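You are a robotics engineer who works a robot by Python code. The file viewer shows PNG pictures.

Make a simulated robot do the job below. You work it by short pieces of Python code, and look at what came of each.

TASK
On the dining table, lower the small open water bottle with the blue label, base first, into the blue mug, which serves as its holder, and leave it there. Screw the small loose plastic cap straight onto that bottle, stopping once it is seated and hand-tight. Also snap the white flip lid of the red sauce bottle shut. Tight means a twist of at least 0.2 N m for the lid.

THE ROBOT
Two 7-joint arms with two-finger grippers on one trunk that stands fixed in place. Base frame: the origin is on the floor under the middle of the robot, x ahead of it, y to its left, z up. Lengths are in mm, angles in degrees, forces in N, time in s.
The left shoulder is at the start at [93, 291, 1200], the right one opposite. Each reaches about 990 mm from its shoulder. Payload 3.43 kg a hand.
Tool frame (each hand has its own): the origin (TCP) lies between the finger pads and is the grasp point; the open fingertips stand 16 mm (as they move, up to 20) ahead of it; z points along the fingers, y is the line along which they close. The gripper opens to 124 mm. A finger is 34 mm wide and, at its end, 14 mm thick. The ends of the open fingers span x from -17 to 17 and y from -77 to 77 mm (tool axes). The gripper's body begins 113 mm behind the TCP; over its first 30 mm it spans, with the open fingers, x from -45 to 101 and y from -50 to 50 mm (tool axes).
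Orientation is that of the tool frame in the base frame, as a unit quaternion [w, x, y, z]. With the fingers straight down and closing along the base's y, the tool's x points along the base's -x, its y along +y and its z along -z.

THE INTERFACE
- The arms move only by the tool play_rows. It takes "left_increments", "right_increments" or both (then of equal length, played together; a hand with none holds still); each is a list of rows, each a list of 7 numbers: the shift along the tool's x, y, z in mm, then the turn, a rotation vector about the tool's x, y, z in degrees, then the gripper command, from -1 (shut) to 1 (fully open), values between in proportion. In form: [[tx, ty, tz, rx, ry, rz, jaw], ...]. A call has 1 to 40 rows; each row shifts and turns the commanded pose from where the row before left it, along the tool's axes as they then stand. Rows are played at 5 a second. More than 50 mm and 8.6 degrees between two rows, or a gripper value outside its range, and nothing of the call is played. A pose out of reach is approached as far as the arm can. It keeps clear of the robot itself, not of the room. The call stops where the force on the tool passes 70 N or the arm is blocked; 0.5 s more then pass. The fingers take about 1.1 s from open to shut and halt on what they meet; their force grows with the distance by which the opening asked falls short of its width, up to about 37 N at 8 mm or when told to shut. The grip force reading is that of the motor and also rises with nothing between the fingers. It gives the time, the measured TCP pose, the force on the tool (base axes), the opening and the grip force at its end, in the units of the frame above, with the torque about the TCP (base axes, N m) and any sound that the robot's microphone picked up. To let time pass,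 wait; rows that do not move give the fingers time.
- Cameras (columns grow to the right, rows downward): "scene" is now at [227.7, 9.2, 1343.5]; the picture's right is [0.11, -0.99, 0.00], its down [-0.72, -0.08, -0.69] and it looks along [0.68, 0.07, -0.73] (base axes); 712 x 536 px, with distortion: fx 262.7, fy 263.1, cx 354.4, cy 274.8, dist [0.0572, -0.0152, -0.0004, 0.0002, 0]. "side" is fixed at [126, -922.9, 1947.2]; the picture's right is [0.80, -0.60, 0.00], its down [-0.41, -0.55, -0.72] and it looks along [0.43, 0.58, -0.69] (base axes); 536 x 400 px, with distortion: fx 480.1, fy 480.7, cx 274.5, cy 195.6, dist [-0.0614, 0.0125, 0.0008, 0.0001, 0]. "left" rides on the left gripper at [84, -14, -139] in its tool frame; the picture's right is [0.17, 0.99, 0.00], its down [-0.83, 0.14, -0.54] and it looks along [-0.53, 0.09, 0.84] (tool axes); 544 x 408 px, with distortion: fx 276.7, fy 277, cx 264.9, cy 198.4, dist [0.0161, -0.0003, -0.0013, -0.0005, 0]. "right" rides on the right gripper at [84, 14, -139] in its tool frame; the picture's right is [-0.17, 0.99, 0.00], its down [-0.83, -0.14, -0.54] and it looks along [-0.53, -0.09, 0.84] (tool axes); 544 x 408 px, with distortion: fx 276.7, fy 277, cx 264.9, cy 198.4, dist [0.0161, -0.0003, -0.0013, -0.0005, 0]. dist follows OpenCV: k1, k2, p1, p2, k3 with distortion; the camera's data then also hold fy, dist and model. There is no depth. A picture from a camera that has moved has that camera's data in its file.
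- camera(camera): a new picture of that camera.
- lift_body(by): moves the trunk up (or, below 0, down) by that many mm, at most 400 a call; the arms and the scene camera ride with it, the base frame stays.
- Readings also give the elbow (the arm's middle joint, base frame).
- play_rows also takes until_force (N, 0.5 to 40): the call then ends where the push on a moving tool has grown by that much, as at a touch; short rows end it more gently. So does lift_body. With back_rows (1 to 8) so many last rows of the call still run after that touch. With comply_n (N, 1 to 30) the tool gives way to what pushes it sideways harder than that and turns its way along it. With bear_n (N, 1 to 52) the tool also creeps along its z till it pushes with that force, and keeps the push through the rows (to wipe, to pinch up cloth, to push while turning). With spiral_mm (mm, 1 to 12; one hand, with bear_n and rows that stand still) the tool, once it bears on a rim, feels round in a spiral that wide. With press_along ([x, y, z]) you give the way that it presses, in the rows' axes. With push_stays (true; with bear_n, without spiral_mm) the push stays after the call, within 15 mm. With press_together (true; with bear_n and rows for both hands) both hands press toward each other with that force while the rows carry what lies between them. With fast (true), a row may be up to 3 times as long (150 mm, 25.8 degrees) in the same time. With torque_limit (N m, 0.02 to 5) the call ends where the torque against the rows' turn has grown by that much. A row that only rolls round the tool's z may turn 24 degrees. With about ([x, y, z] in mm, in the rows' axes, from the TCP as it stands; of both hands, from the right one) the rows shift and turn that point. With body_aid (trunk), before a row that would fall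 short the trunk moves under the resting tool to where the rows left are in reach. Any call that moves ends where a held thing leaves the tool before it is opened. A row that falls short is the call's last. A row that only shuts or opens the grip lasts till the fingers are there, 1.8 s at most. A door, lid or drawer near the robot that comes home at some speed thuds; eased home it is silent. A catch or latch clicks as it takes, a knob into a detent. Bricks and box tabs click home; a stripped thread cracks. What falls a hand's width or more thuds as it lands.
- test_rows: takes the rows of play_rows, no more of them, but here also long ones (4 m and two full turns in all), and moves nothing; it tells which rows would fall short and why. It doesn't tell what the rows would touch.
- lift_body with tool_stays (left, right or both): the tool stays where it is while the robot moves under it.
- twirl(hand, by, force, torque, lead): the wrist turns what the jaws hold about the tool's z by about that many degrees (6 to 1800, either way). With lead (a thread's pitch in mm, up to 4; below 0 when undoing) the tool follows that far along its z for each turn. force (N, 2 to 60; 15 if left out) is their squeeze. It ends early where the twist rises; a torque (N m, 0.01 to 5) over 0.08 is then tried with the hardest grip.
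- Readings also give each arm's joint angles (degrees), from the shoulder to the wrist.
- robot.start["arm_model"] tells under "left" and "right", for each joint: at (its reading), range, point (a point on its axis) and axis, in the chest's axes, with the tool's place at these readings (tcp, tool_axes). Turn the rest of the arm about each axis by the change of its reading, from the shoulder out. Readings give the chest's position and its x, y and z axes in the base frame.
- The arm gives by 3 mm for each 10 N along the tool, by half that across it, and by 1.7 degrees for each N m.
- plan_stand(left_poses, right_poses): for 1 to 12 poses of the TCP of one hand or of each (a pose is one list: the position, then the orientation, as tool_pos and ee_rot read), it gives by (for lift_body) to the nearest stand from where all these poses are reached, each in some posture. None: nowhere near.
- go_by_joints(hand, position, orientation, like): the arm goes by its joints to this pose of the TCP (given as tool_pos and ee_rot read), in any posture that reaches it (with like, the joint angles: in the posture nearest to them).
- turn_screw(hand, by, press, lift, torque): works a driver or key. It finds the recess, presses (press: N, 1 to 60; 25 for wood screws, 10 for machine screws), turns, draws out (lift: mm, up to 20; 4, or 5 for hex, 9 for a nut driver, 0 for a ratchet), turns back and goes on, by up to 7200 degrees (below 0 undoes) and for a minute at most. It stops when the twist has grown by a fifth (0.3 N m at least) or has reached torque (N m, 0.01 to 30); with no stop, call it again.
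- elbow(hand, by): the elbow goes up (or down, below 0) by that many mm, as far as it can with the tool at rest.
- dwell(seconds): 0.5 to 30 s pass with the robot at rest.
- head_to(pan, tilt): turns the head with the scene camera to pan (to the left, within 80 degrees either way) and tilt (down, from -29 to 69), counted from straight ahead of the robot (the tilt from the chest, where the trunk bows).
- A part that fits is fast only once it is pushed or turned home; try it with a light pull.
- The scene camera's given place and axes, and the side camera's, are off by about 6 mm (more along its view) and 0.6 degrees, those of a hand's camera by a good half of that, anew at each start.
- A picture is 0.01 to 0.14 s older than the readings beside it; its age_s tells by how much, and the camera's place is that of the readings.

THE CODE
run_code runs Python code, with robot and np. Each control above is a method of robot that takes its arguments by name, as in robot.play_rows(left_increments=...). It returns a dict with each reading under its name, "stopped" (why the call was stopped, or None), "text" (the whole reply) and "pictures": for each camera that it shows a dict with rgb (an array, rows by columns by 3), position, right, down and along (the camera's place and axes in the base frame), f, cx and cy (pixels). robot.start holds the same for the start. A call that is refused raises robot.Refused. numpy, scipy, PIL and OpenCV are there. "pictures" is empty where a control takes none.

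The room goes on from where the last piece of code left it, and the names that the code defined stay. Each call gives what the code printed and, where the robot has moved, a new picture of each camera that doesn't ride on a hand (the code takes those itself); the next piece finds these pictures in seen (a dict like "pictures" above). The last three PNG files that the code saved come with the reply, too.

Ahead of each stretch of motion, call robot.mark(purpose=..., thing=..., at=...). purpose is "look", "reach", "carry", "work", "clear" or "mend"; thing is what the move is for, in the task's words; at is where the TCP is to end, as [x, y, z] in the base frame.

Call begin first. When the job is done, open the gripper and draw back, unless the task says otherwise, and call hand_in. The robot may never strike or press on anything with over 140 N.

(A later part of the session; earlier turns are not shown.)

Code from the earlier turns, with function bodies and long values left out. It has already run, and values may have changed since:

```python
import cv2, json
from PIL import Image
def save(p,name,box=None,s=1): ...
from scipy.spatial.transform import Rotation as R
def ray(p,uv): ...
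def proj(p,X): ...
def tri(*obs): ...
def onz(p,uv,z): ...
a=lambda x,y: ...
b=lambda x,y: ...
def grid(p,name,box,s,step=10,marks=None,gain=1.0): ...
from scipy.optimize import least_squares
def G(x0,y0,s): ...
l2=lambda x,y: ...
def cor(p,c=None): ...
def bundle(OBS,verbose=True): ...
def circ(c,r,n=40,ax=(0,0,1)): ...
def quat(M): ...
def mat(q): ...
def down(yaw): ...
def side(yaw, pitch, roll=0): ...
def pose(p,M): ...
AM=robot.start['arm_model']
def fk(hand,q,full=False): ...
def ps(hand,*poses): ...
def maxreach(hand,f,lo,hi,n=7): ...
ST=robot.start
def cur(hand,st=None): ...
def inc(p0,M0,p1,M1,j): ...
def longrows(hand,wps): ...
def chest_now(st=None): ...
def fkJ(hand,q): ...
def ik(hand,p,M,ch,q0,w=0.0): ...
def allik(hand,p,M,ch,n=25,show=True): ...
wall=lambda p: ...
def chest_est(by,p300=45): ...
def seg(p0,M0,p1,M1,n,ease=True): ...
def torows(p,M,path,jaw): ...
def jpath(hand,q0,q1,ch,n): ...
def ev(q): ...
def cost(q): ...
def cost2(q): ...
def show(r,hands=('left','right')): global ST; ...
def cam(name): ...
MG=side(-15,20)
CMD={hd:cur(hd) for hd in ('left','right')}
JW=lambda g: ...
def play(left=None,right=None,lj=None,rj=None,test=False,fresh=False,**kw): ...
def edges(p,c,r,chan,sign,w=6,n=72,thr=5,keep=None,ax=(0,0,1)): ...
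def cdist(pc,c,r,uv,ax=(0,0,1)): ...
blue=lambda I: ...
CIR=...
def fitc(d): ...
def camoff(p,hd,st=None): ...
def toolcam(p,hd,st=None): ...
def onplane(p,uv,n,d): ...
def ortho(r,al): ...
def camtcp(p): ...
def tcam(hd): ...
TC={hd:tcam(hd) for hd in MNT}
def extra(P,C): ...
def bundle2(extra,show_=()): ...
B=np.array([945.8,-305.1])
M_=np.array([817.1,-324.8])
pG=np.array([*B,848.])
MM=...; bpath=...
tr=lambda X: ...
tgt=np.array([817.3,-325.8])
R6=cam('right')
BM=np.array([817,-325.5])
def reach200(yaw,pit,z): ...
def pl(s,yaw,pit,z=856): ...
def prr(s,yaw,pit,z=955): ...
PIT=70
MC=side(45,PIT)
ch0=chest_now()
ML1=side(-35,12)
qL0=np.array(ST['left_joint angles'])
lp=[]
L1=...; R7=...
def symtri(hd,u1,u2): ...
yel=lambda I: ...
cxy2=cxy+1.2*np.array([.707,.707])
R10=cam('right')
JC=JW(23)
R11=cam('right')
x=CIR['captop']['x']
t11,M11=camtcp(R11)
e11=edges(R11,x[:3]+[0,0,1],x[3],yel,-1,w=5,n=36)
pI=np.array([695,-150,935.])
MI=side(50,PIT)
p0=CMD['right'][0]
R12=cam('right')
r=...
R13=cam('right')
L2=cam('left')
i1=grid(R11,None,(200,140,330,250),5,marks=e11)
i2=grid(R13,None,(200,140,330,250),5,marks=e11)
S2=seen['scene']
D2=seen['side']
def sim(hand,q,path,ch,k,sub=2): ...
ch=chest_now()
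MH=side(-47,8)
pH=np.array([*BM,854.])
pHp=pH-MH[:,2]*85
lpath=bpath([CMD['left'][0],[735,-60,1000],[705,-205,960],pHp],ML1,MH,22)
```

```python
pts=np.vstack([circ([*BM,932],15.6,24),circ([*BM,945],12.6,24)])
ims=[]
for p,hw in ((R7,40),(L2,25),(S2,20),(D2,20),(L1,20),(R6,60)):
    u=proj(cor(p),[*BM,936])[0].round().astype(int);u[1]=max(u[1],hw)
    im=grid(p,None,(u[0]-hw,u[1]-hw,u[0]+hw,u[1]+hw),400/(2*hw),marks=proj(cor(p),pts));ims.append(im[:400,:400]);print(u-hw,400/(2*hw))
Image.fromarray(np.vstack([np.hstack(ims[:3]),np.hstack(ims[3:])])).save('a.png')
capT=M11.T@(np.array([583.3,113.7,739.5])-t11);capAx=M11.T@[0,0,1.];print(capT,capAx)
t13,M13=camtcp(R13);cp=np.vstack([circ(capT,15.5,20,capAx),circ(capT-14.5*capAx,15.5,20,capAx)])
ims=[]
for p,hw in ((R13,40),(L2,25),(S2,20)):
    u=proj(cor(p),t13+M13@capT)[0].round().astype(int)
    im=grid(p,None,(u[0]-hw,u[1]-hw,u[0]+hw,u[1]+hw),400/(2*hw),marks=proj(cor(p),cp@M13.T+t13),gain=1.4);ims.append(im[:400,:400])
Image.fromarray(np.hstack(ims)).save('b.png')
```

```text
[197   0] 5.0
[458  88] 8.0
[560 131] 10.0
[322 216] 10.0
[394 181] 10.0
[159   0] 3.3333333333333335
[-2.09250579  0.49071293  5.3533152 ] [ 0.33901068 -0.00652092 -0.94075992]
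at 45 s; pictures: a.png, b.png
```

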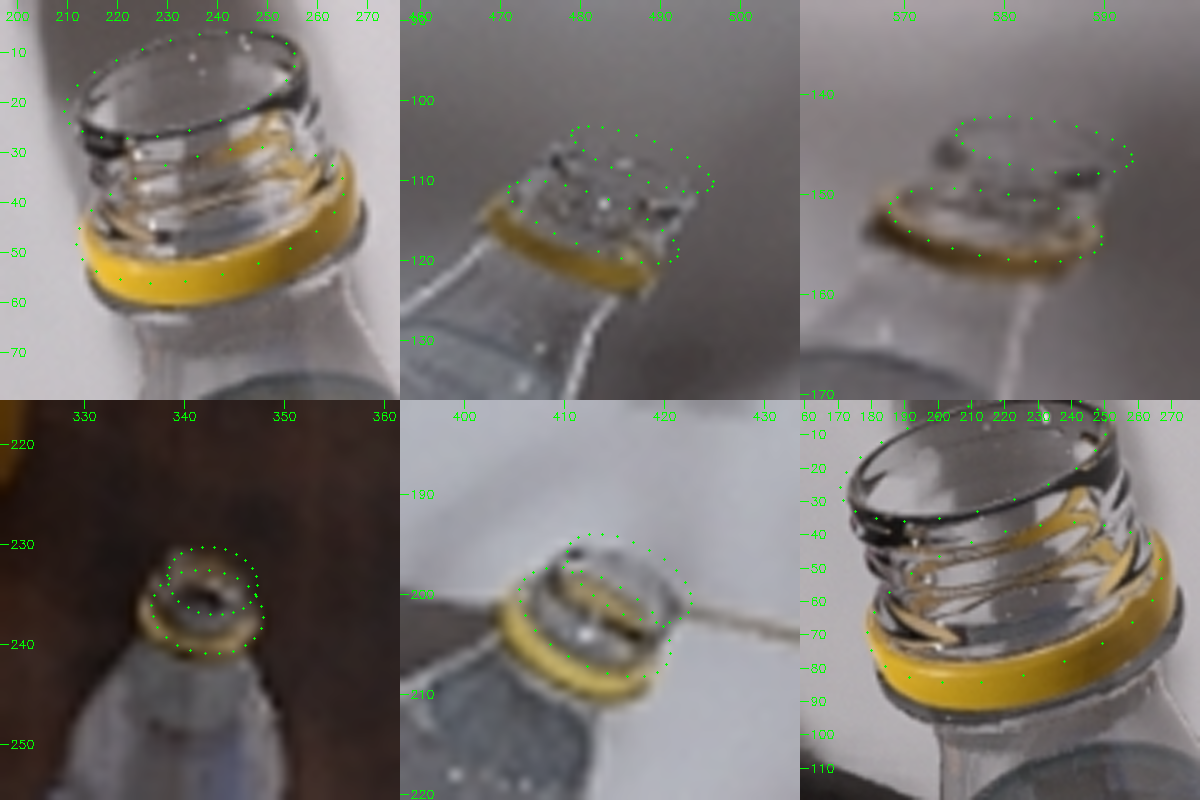

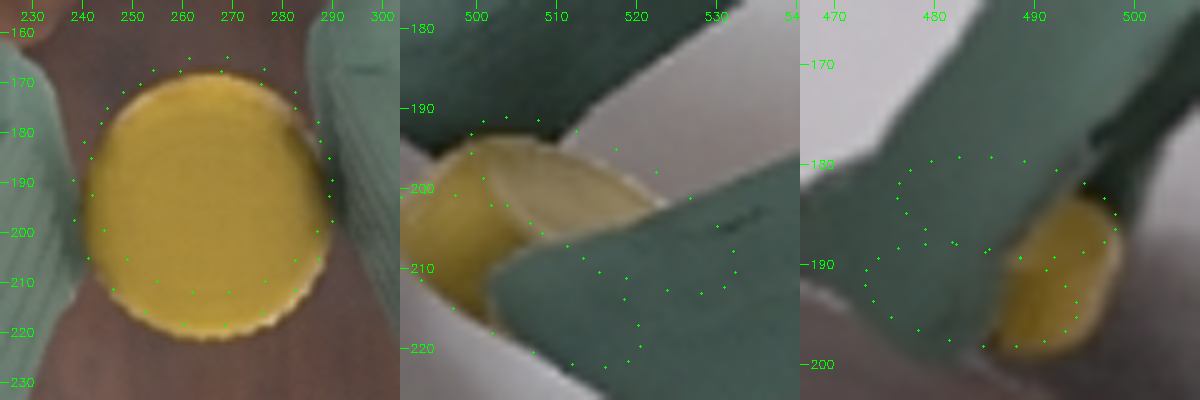

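```python
BM=np.array([815,-325.8]);pH=np.array([*BM,853.]);pHp=pH-MH[:,2]*85
MS=side(60,PIT);pS=np.array([BM[0]-19,BM[1]-33,974.])
lpath=bpath([CMD['left'][0],[735,-50,1000],[705,-205,950],pHp],ML1,MH,22)
rpath=bpath([CMD['right'][0],[735,-290,955],[770,-365,972],pS],MI,MS,15);rpath+=[rpath[-1]]*7
txt=play(left=lpath,right=rpath,lj=JW(96),rj=JC,test=True);print(txt)
if txt=='every row is in reach':
    robot.mark(purpose='reach',thing='small water bottle, to hold it while the cap is screwed on',at=[float(v) for v in pH])
    r=robot.elbow(hand='left',by=75);show(r,['left'])
    pred=sim('left',ST['left_joint angles'],lpath+seg(pHp,MH,pH,MH,6),chest_now(),.005)
    print([tuple(o[1][3].round().astype(int).tolist()) for o in pred][1::2])
    print(play(left=lpath+seg(pHp,MH,pH,MH,6),right=rpath+[rpath[-1]]*6,lj=JW(96),rj=JC,test=True))
```

```text
every row is in reach
t 46.3 stopped None {}
left [771.6, 122.0, 979.7] F [0.1, -0.5, -0.6] T [0.0, 0.02, -0.02] gap 96.4 grip 0.1 q [140.1, 50.6, -87.9, 117.8, -23.3, -29.0, -74.0] elb [409.8, 570.5, 1029.3]
[(420, 555, 1031), (440, 532, 1033), (463, 499, 1034), (486, 459, 1031), (505, 416, 1022), (517, 375, 1009), (524, 338, 995), (526, 307, 982), (525, 284, 970), (524, 268, 959), (523, 259, 952), (520, 236, 949), (512, 201, 945), (504, 172, 942)]
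every row is in reach
at 46 s; pictures: scene, side
```

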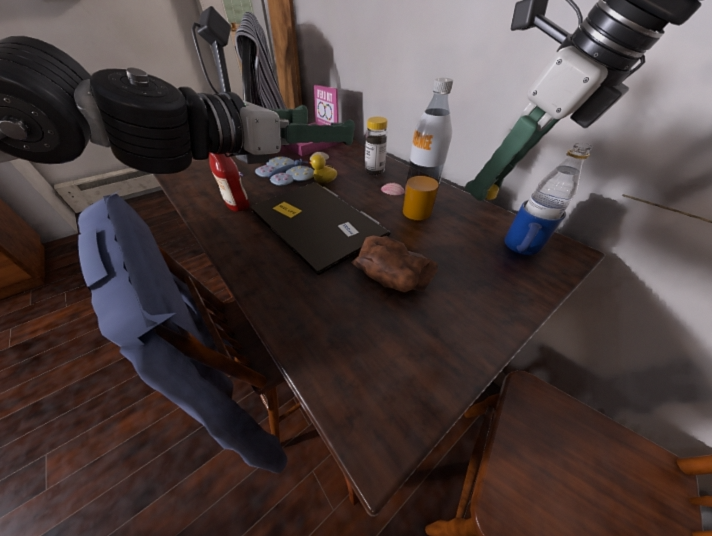

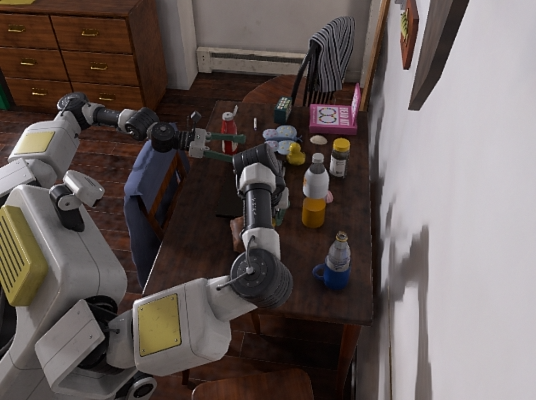

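```python
CMD['left']=(np.array([771.2,120.9,979.]),ML1)
lpath=bpath([CMD['left'][0],[735,-50,1000],[705,-205,950],pHp],ML1,MH,22)
r=play(left=lpath,right=rpath,lj=JW(96),rj=JC)
R14=cam('right');L3=cam('left');print(camtcp(R14)[0],camtcp(L3)[0],r['chest position'])
pts=np.vstack([circ([*BM,931],15.6,24),circ([*BM,944],12.6,24),circ([*BM,841],32.3),circ(CIR['mugrim']['x'][:3],38.3)])
grid(L3,'a.png',(120,0,420,330),3,marks=proj(cor(L3),pts),step=20)
grid(R14,'b.png',(160,40,380,260),4,marks=proj(cor(R14),pts),step=20);
```

```text
t 51.0 stopped None {"left joints allow a turn about the tool's z of": [30.0, -180.0], "right joints allow a turn about the tool's z of": [310.0, -40.0]}
left [756.2, -264.6, 865.8] F [1.0, -0.4, 0.9] T [0.01, -0.01, 0.0] gap 96.4 grip 0.2 q [130.3, -0.6, -101.9, 83.6, 2.7, -37.3, -85.1] elb [524.7, 257.5, 971.2]
right [795.7, -358.4, 975.5] F [0.0, -0.2, -0.1] T [0.03, -0.03, 0.02] gap 31.4 grip 34.4 q [169.2, 19.5, -136.3, 39.4, -80.9, 60.0, -132.4] elb [452.6, -400.2, 1197.2]
left err [-1.4 -0.4  1. ] [0.14 0.33 0.31]
right err [-0.3  0.4  1.5] [ 0.02 -0.2  -0.08]
[ 795.54096338 -358.7046514   973.13674508] [ 756.627557   -265.82693368  864.88891533] [126.5, 0.2, 1009.4]
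at 51 s; pictures: scene, side, a.png, b.png
```

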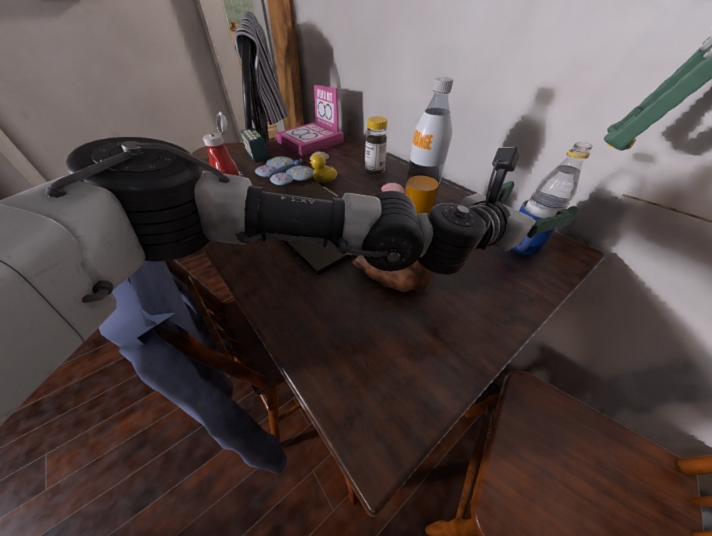

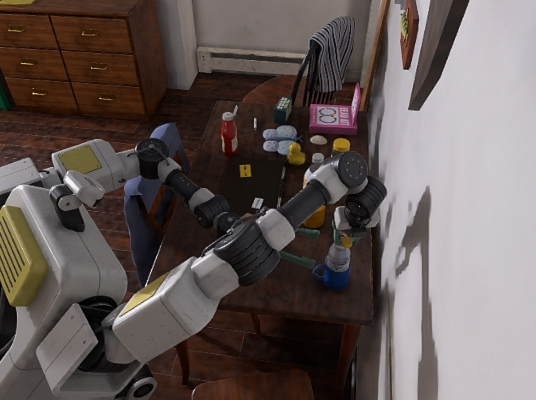

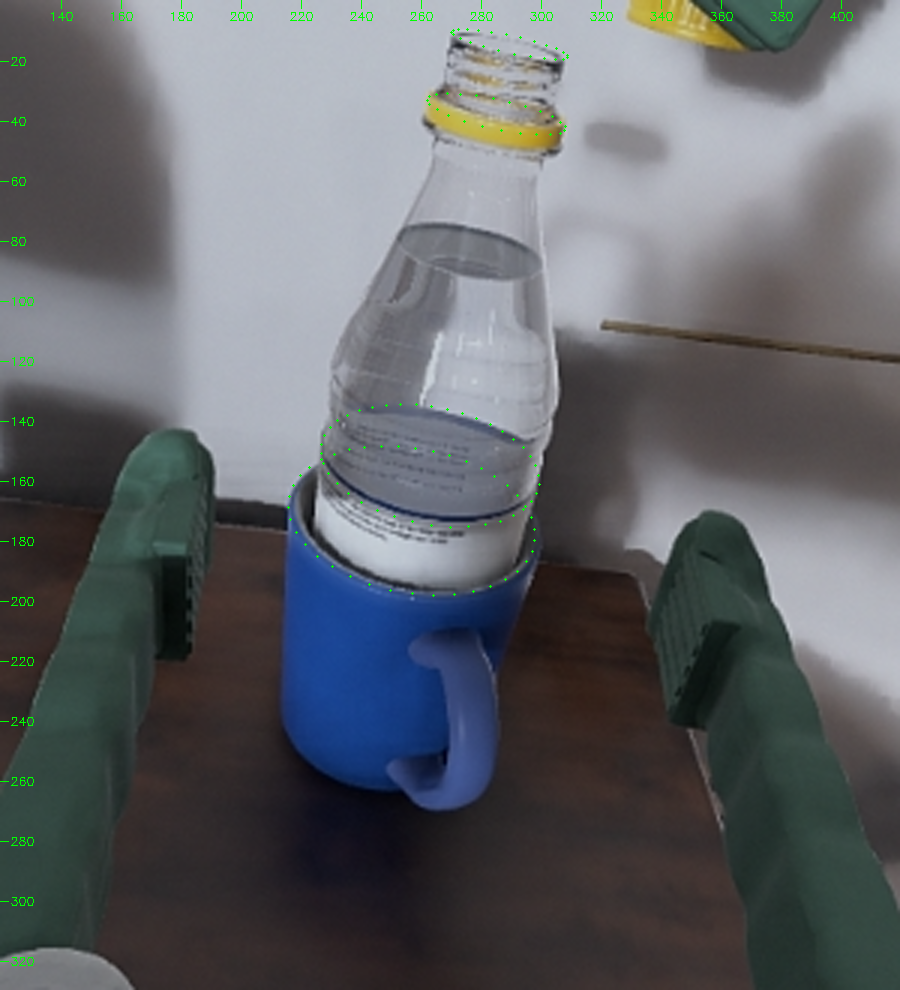

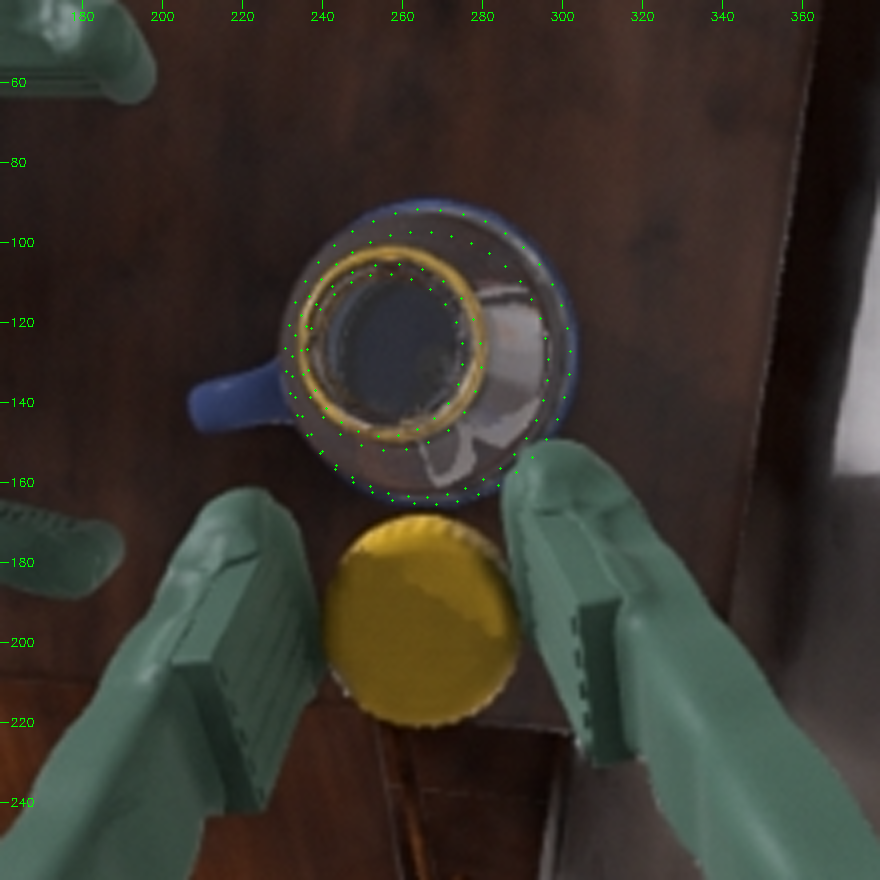

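```python
tcL=cor(TC['left'])
for u1,u2,x_ in [((181,185.5),(355.5,206.3),13),((181.5,219.5),(343.5,240.5),-13)]: print(onplane(tcL,u1,[1,0,0],x_),onplane(tcL,u2,[1,0,0],x_))
pH=np.array([816.4,-323.8,854.])
robot.mark(purpose='reach',thing='small water bottle, to hold it while the cap is screwed on',at=[float(v) for v in pH])
r=play(left=seg(*CMD['left'],pH,MH,8),lj=np.linspace(JW(96),JW(80),8))
L4=cam('left');R15=cam('right');print(camtcp(L4)[0],camtcp(R15)[0])
grid(L4,'a.png',(120,0,420,330),3,marks=proj(cor(L4),np.vstack([pts,circ(camtcp(L4)[0],32.3)])),step=20)
grid(R15,'b.png',(160,40,380,260),4,marks=proj(cor(R15),pts),step=20);
```

```text
[ 13.   -44.71 -25.66] [ 13.    43.55 -21.95]
[-13.   -46.09 -18.84] [-13.    46.42 -18.72]
t 53.8 stopped None {"left joints allow a turn about the tool's z of": [0.0, -70.0]}
left [814.0, -322.8, 853.8] F [0.2, 0.2, -0.3] T [0.02, 0.02, 0.0] gap 79.5 grip 0.1 q [119.2, -12.2, -86.3, 58.2, -1.1, -23.9, -102.5] elb [498.2, 181.1, 910.1]
left err [-2.4  1.  -0.2] [ 0.19  0.32 -0.13]
[ 814.53941165 -323.42851426  853.50578807] [ 795.15101873 -358.36318688  973.63408292]
at 54 s; pictures: scene, side, a.png, b.png
```

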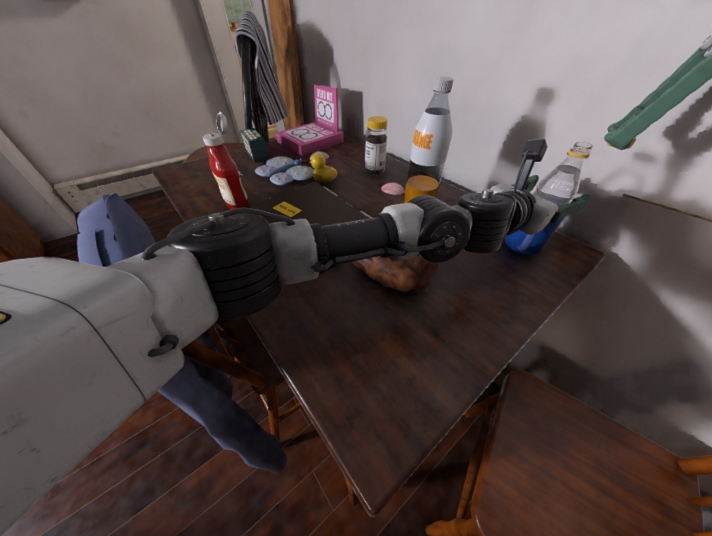

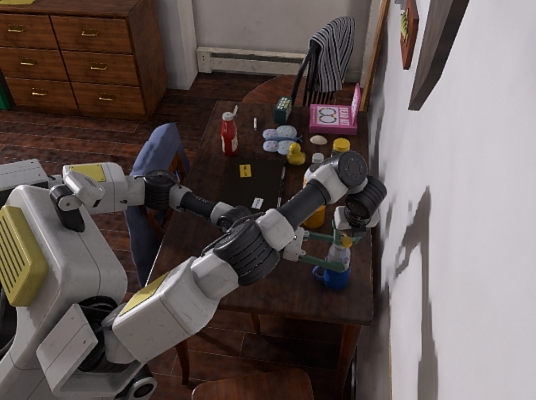

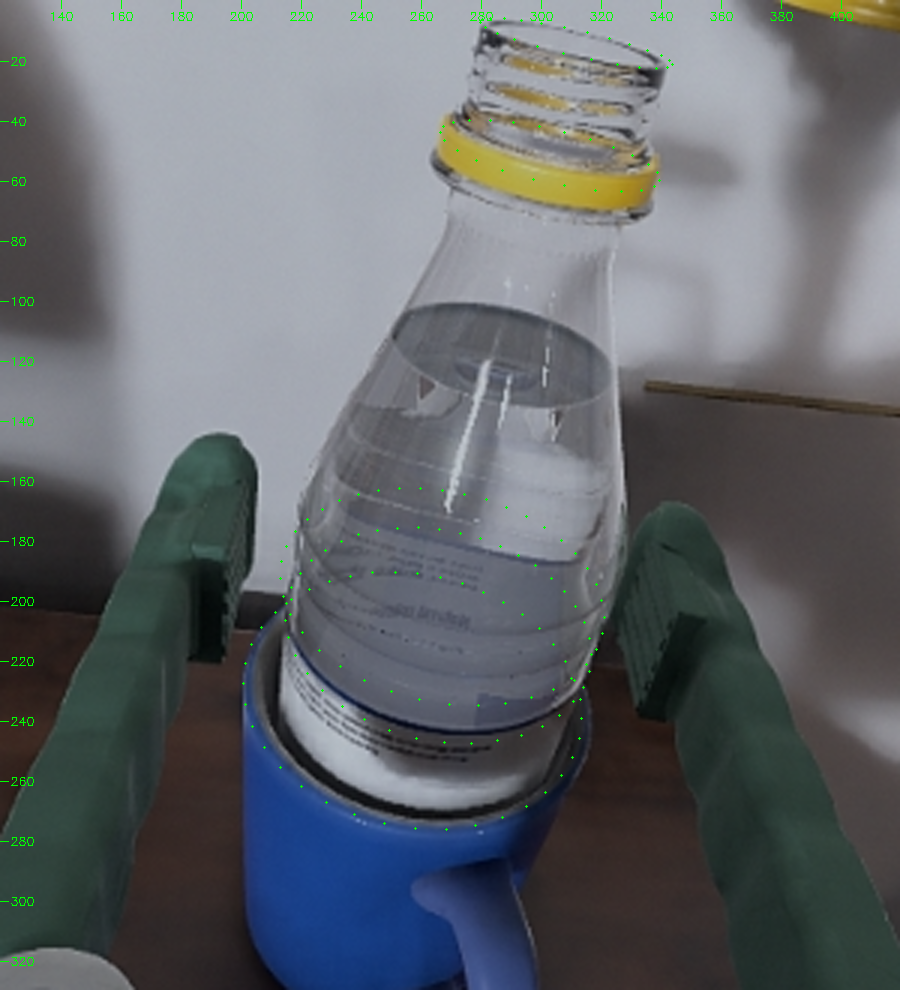

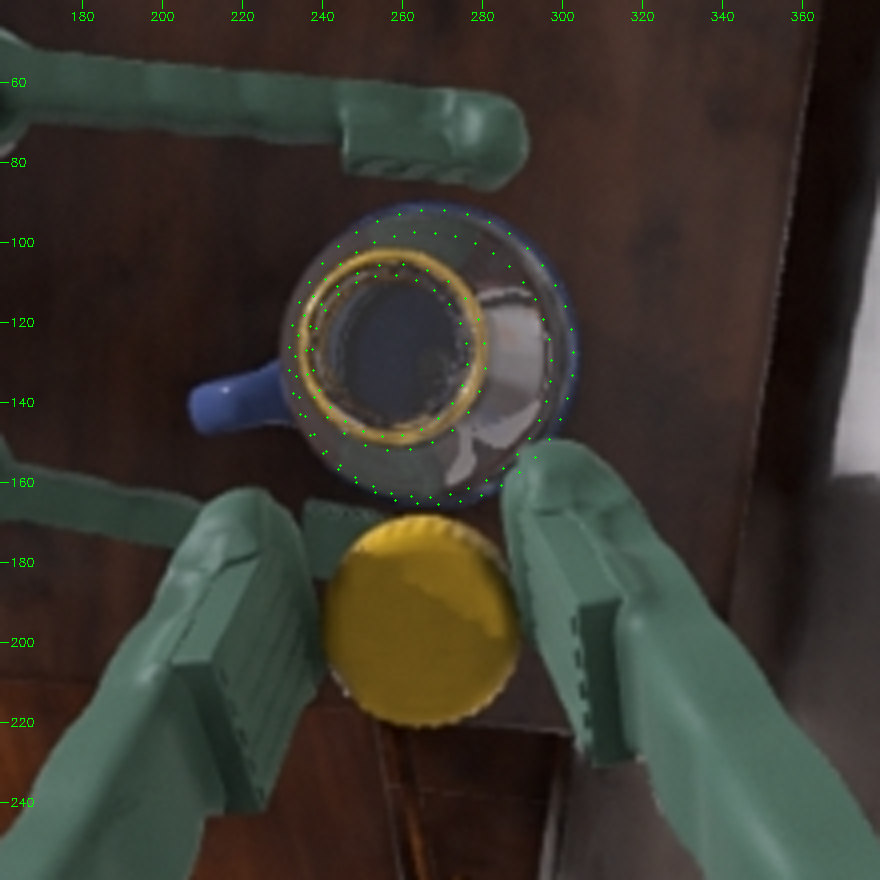

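```python
pH2=pH+MH[:,1]*1.0;JL=JW(53)
r=play(left=[(pH2,MH)]*3,lj=[JW(72),JW(62),JL])
L5=cam('left');R16=cam('right');S3=cam('scene');D3=cam('side');print(camtcp(L5)[0],camtcp(R16)[0])
grid(L5,'a.png',(120,0,420,330),3,marks=proj(cor(L5),pts),step=20)
grid(R16,'b.png',(220,90,310,230),8,step=10);
i1=grid(L4,None,(255,0,355,80),6);i2=grid(L5,None,(255,0,355,80),6);Image.fromarray(np.hstack([i1,i2])).save('c.png')
```

```text
t 54.9 stopped None {'left_mean force': [-0.03, -0.54, 0.26], 'right_mean force': [0.04, 0.24, 0.14], "left joints allow a turn about the tool's z of": [0.0, -70.0]}
left [815.2, -324.4, 854.1] F [-0.4, -0.5, 0.2] T [0.01, 0.0, -0.02] gap 60.6 grip 27.7 q [119.2, -12.4, -86.4, 57.9, -1.1, -23.8, -102.5] elb [501.1, 179.3, 910.4]
left err [-0.5  0.1  0.1] [ 0.19  0.32 -0.13]
[ 813.82680849 -325.14002449  853.83719159] [ 795.22870762 -358.42607967  973.43319534]
at 55 s; pictures: scene, side, a.png, b.png, c.png
```

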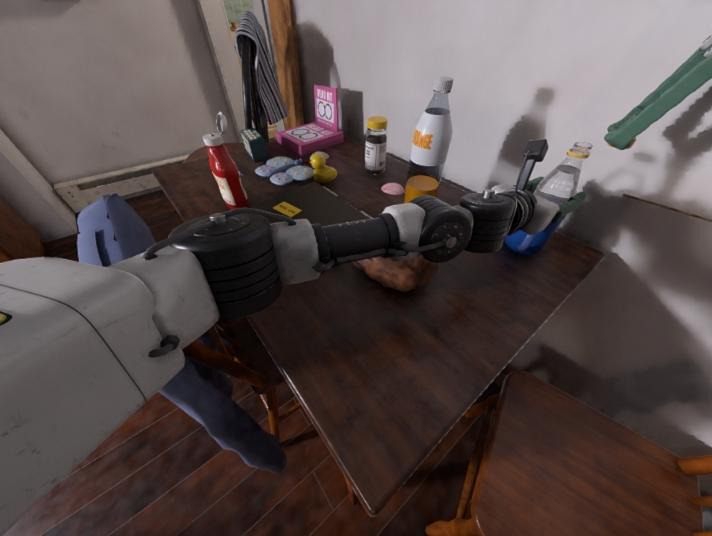

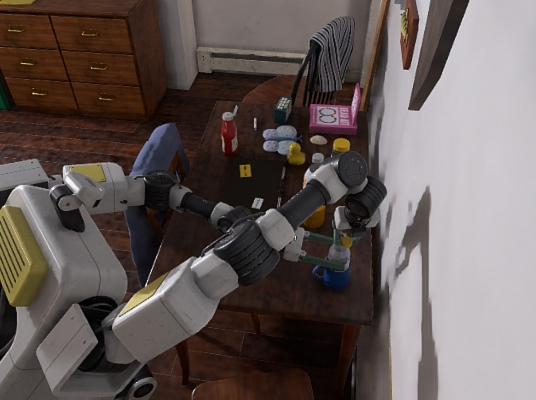

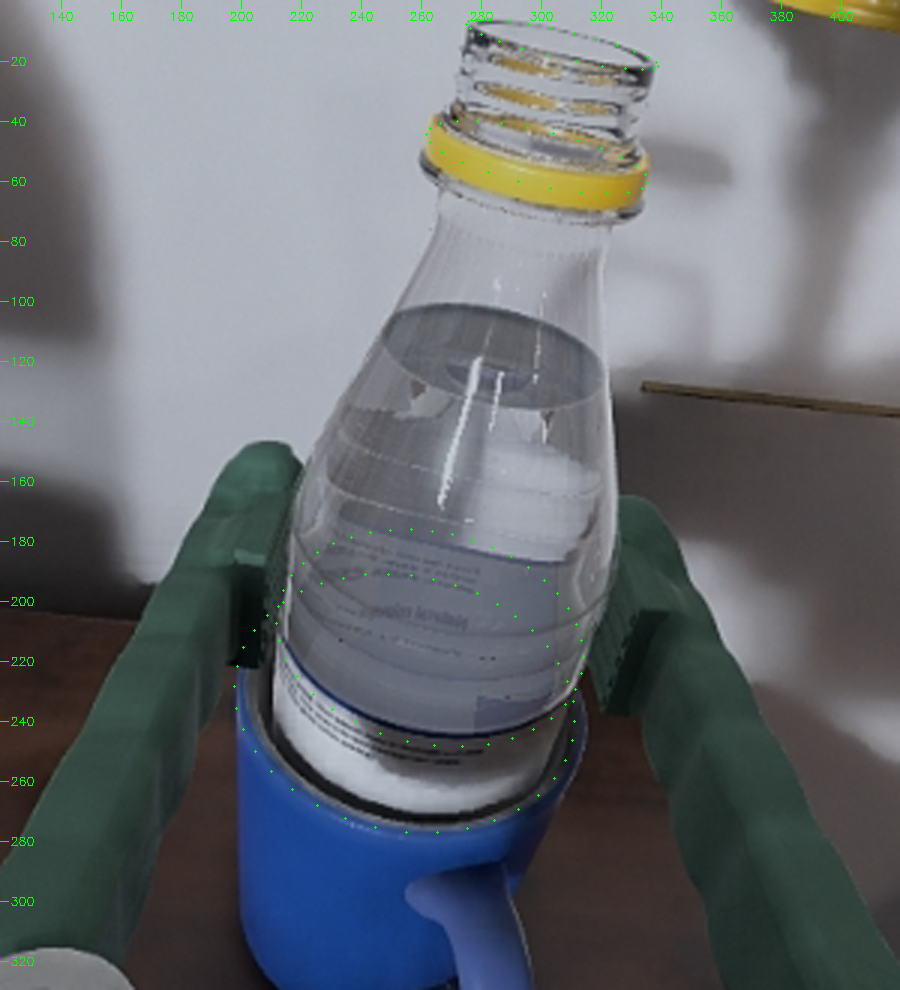

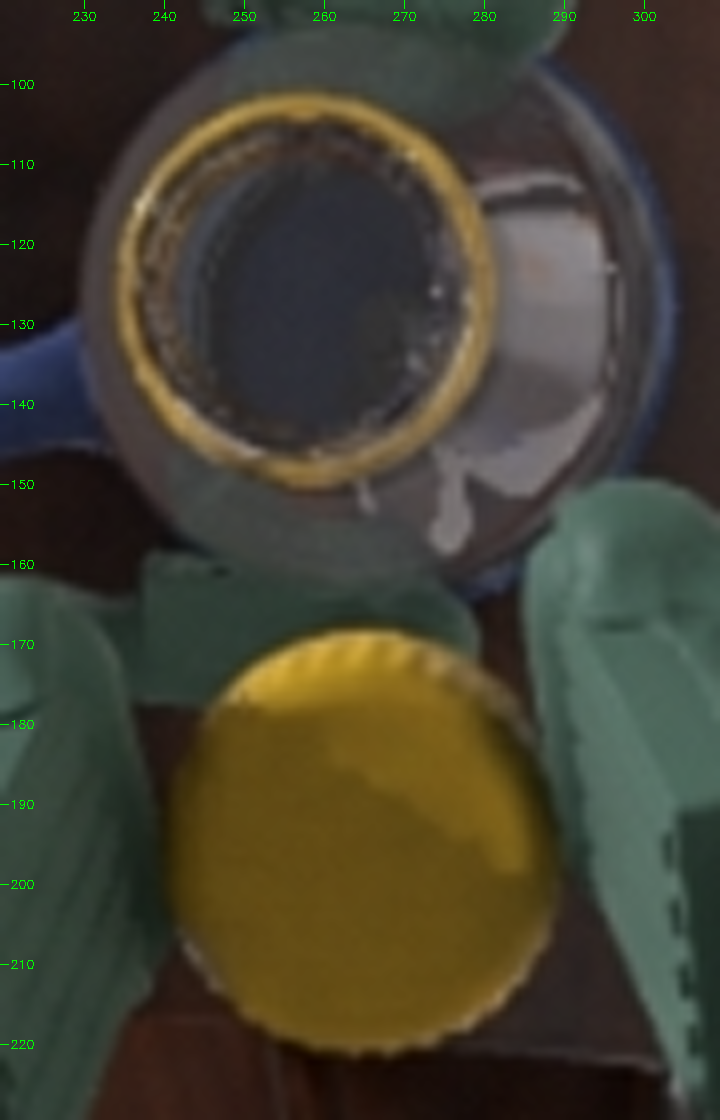

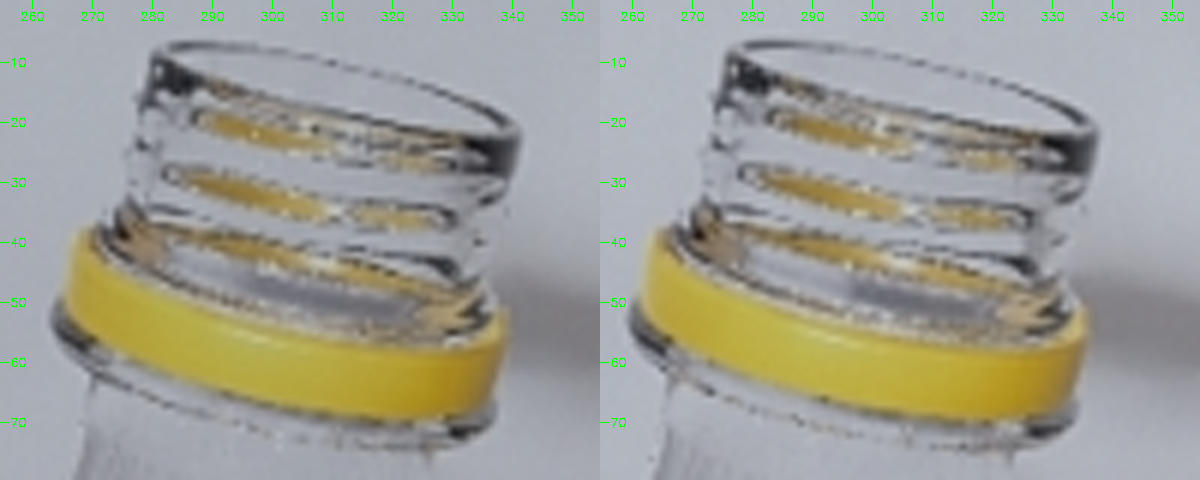

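```python
t16,M16=camtcp(R16);c16=cor(R16)
e=edges(R16,[815.7,-324.3,931],15.8,yel,-1,w=2.5,n=48)
for z in (929,931,933):
    s=least_squares(lambda x:cdist(c16,[x[0],x[1],z],x[2],e),[815,-325,15.8],loss='soft_l1',f_scale=.3,diff_step=1e-5);print('ring',z,s.x.round(2),s.fun.std().round(2))
    if z==931: ringxy=s.x[:2]
g=G(220,90,8)
lowE=np.array([g(*p) for p in [(166,880),(178,940),(205,990),(250,1028),(305,1050),(365,1055),(420,1046),(475,1018),(520,975),(550,920),(560,870)]])
upE=np.array([g(*p) for p in [(215,700),(255,662),(305,637),(365,628),(425,636),(480,662),(522,705)]])
ax=M16@capAx;print('cap axis',ax.round(4))
for zt in (-5,-6.5,-8):
    def f(x):
        c=np.array([x[0],x[1],t16[2]+zt]);return np.r_[cdist(c16,c-ax*1.2,x[2],lowE,ax),cdist(c16,c-ax*13.5,x[2],upE,ax)]
    s=least_squares(f,[t16[0],t16[1],15.5],diff_step=1e-5);print('cap',zt,s.x.round(2),s.fun.std().round(2),'rel',(s.x[:2]-t16[:2]).round(2))
    if zt==-6.5: capxy=s.x[:2]
print('shift',ringxy-capxy)
```

```text
ring 929 [ 815.88 -323.69   16.55] 0.16
ring 931 [ 815.96 -323.85   16.38] 0.16
ring 933 [ 816.03 -324.01   16.22] 0.16
cap axis [-0.0115  0.0004  0.9999]
cap -5 [ 794.52 -360.21   15.37] 0.48 rel [-0.71 -1.78]
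cap -6.5 [ 794.25 -360.4    15.52] 0.48 rel [-0.98 -1.97]
cap -8 [ 793.98 -360.59   15.66] 0.48 rel [-1.25 -2.16]
shift [21.70563522 36.54749599]
at 55 s; pictures: none, as the robot has not moved
```

```python
pO=np.array([*(CMD['right'][0][:2]+ringxy-capxy),970.5]);MS2=R.from_euler('y',.35,degrees=True).as_matrix()@MS
robot.mark(purpose='carry',thing='small loose plastic cap onto the bottle',at=[float(pO[0]),float(pO[1]),958.])
r=play(right=bpath([CMD['right'][0],[pO[0]-3,pO[1]-5,975],pO],MS,MS2,6),rj=JC)
L6=cam('left');R17=cam('right');S4=cam('scene');print(camtcp(R17)[0],camtcp(R17)[0]-t16)
i1=grid(L6,None,(230,0,380,100),6);i1=np.hstack([i1,grid(S4,None,(560,110,620,170),10,gain=1.3)]);Image.fromarray(i1).save('a.png')
t17=camtcp(R17)[0];cc=t17[:2]+capxy-t16[:2]
grid(R17,'b.png',(210,130,320,240),8,marks=proj(cor(R17),circ([*cc,931],16.4)));
```

```text
t 56.6 stopped None {"right joints allow a turn about the tool's z of": [300.0, -50.0]}
right [816.2, -322.7, 971.0] F [-0.5, 0.1, -0.1] T [0.0, -0.02, -0.03] gap 31.4 grip 35.0 q [167.8, 13.4, -144.0, 36.2, -72.0, 68.6, -124.3] elb [465.5, -361.9, 1191.0]
right err [-1.5 -0.4  0.5] [ 0.4  -0.04 -0.13]
[ 817.05317609 -323.28434018  969.53584841] [21.82446847 35.14173949 -3.89734693]
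at 57 s; pictures: scene, side, a.png, b.png
```

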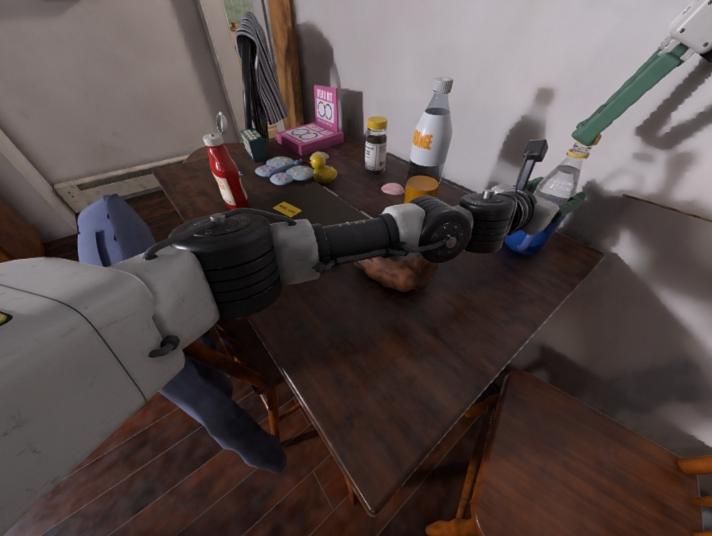

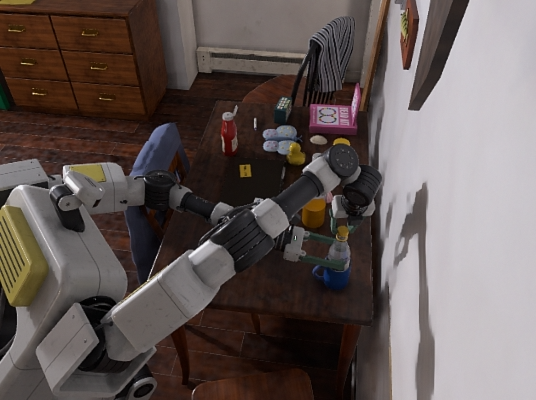

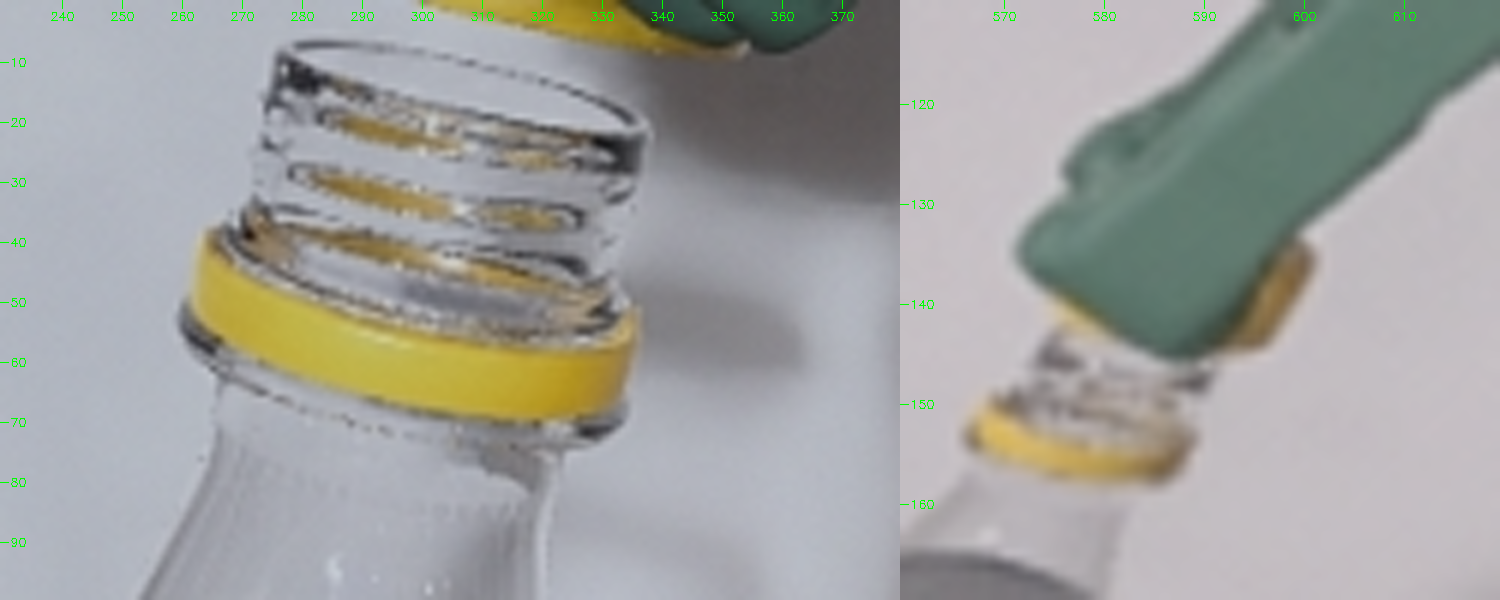

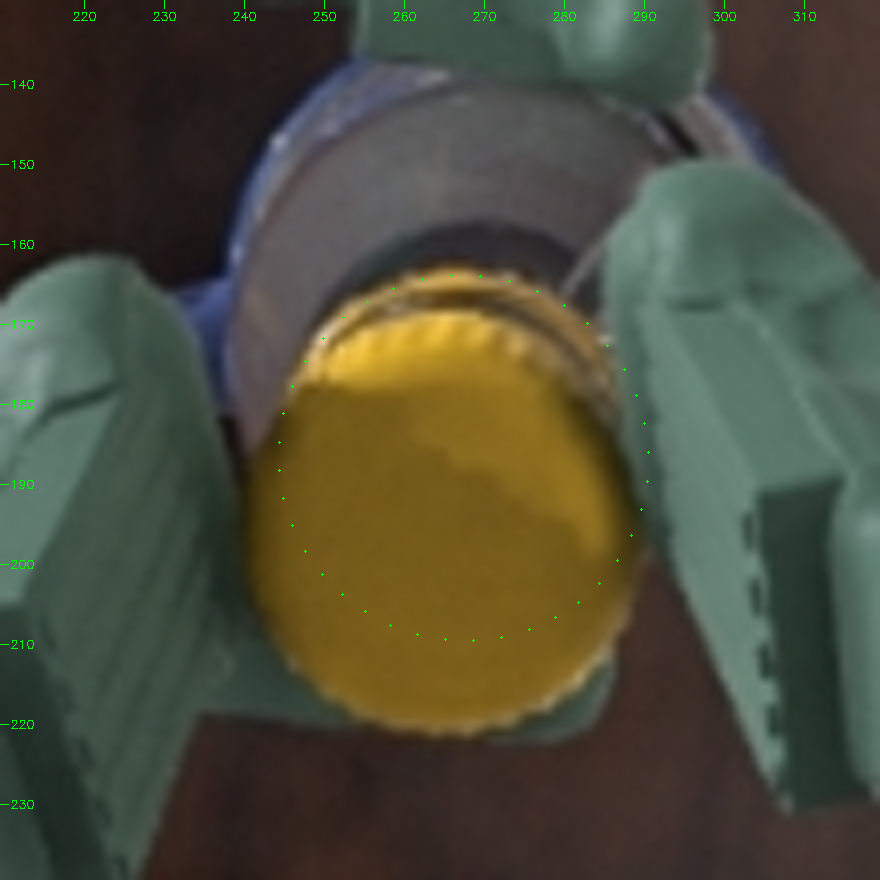

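```python
g=G(230,0,6);c6=cor(L6)
ringB=np.array([g(*p) for p in [(191,300),(215,335),(260,363),(320,388),(400,409),(480,421),(550,421),(600,412),(625,390)]])
mouthE=np.array([g(*p) for p in [(275,52),(300,41),(360,42),(450,55),(530,76),(600,100),(640,120),(652,137)]])
s=least_squares(lambda x:cdist(c6,x,15.6,ringB),[815,-325,928.],diff_step=1e-5);rb=s.x;print('ring bottom',rb.round(2),s.fun.std().round(2))
s=least_squares(lambda x:cdist(c6,[rb[0]-.73*x[0],rb[1]-.68*x[0],x[1]],x[2],mouthE),[0.1,944,12.5],diff_step=1e-4);print('mouth',s.x.round(2),s.fun.std().round(2))
capE=np.array([g(*p) for p in [(428,1),(480,14),(540,30),(600,44),(660,54),(715,58),(742,54),(748,45)]])
s=least_squares(lambda x:cdist(c6,[rb[0]-.73*x[0],rb[1]-.68*x[0],x[1]],15.6,capE),[0.5,949.],diff_step=1e-4);print('cap bottom',s.x.round(2),s.fun.std().round(2))
g=G(210,130,8);E=np.array([g(*p) for p in [(297,365),(320,327),(360,294),(410,273),(460,267),(510,276),(560,300),(595,335)]])
s=least_squares(lambda x:cdist(cor(R17),[x[0],x[1],931],16.4,E),cc,diff_step=1e-5);print('ring minus cap',(s.x-cc).round(2))
```

```text
ring bottom [ 815.48 -326.38  928.58] 0.36
mouth [ -0.01 943.86  12.63] 0.34
cap bottom [  1.46 948.88] 0.38
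ring minus cap [-0.03  0.77]
at 57 s; pictures: none, as the robot has not moved
```

```python
xy=pO[:2]+[.43,1.15]
zs=list(np.arange(969,953,-1.3))
r=play(right=[(np.array([*xy,z]),MS2) for z in zs],rj=JC,until_force=3);show(r,['left'])
def look(tag='a.png'):
    global Lx,Rx,Sx
    Lx=cam('left');Rx=cam('right');Sx=cam('scene');print('camtcp',camtcp(Rx)[0].round(2))
    i1=np.hstack([grid(Lx,None,(230,0,380,100),6),grid(Sx,None,(555,115,615,175),10,gain=1.3)]);Image.fromarray(i1).save(tag)
    grid(Rx,'b.png',(200,130,330,240),6)
look()
```

```text
t 59.1 stopped stopped in row 10 (right hand): the force on the tool changed by as much as was asked; the commanded pose now lies on the row's line, as far along as the tool got {"right joints allow a turn about the tool's z of": [310.0, -50.0], 'stopped in row 10 (right hand)': "the force on the tool changed by as much as was asked; the commanded pose now lies on the row's line, as far along as the tool got"}
right [817.2, -321.4, 960.5] F [0.4, 0.2, 0.7] T [-0.04, -0.01, 0.02] gap 31.4 grip 35.0 q [167.0, 14.7, -140.4, 37.5, -73.1, 64.7, -124.6] elb [468.2, -369.5, 1187.7]
right err [-0.9 -0.3  7.1] [ 0.16 -0.05 -0.25]
t 59.1 stopped stopped in row 10 (right hand): the force on the tool changed by as much as was asked; the commanded pose now lies on the row's line, as far along as the tool got {"right joints allow a turn about the tool's z of": [310.0, -50.0], 'stopped in row 10 (right hand)': "the force on the tool changed by as much as was asked; the commanded pose now lies on the row's line, as far along as the tool got"}
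left [815.2, -324.3, 854.1] F [-0.3, -0.2, 1.6] T [0.07, -0.01, -0.01] gap 60.6 grip 27.3 q [119.2, -12.4, -86.4, 57.9, -1.1, -23.8, -102.5] elb [501.1, 179.3, 910.4]
camtcp [ 817.5  -321.9   959.74]
at 59 s; pictures: scene, side, a.png, b.png
```

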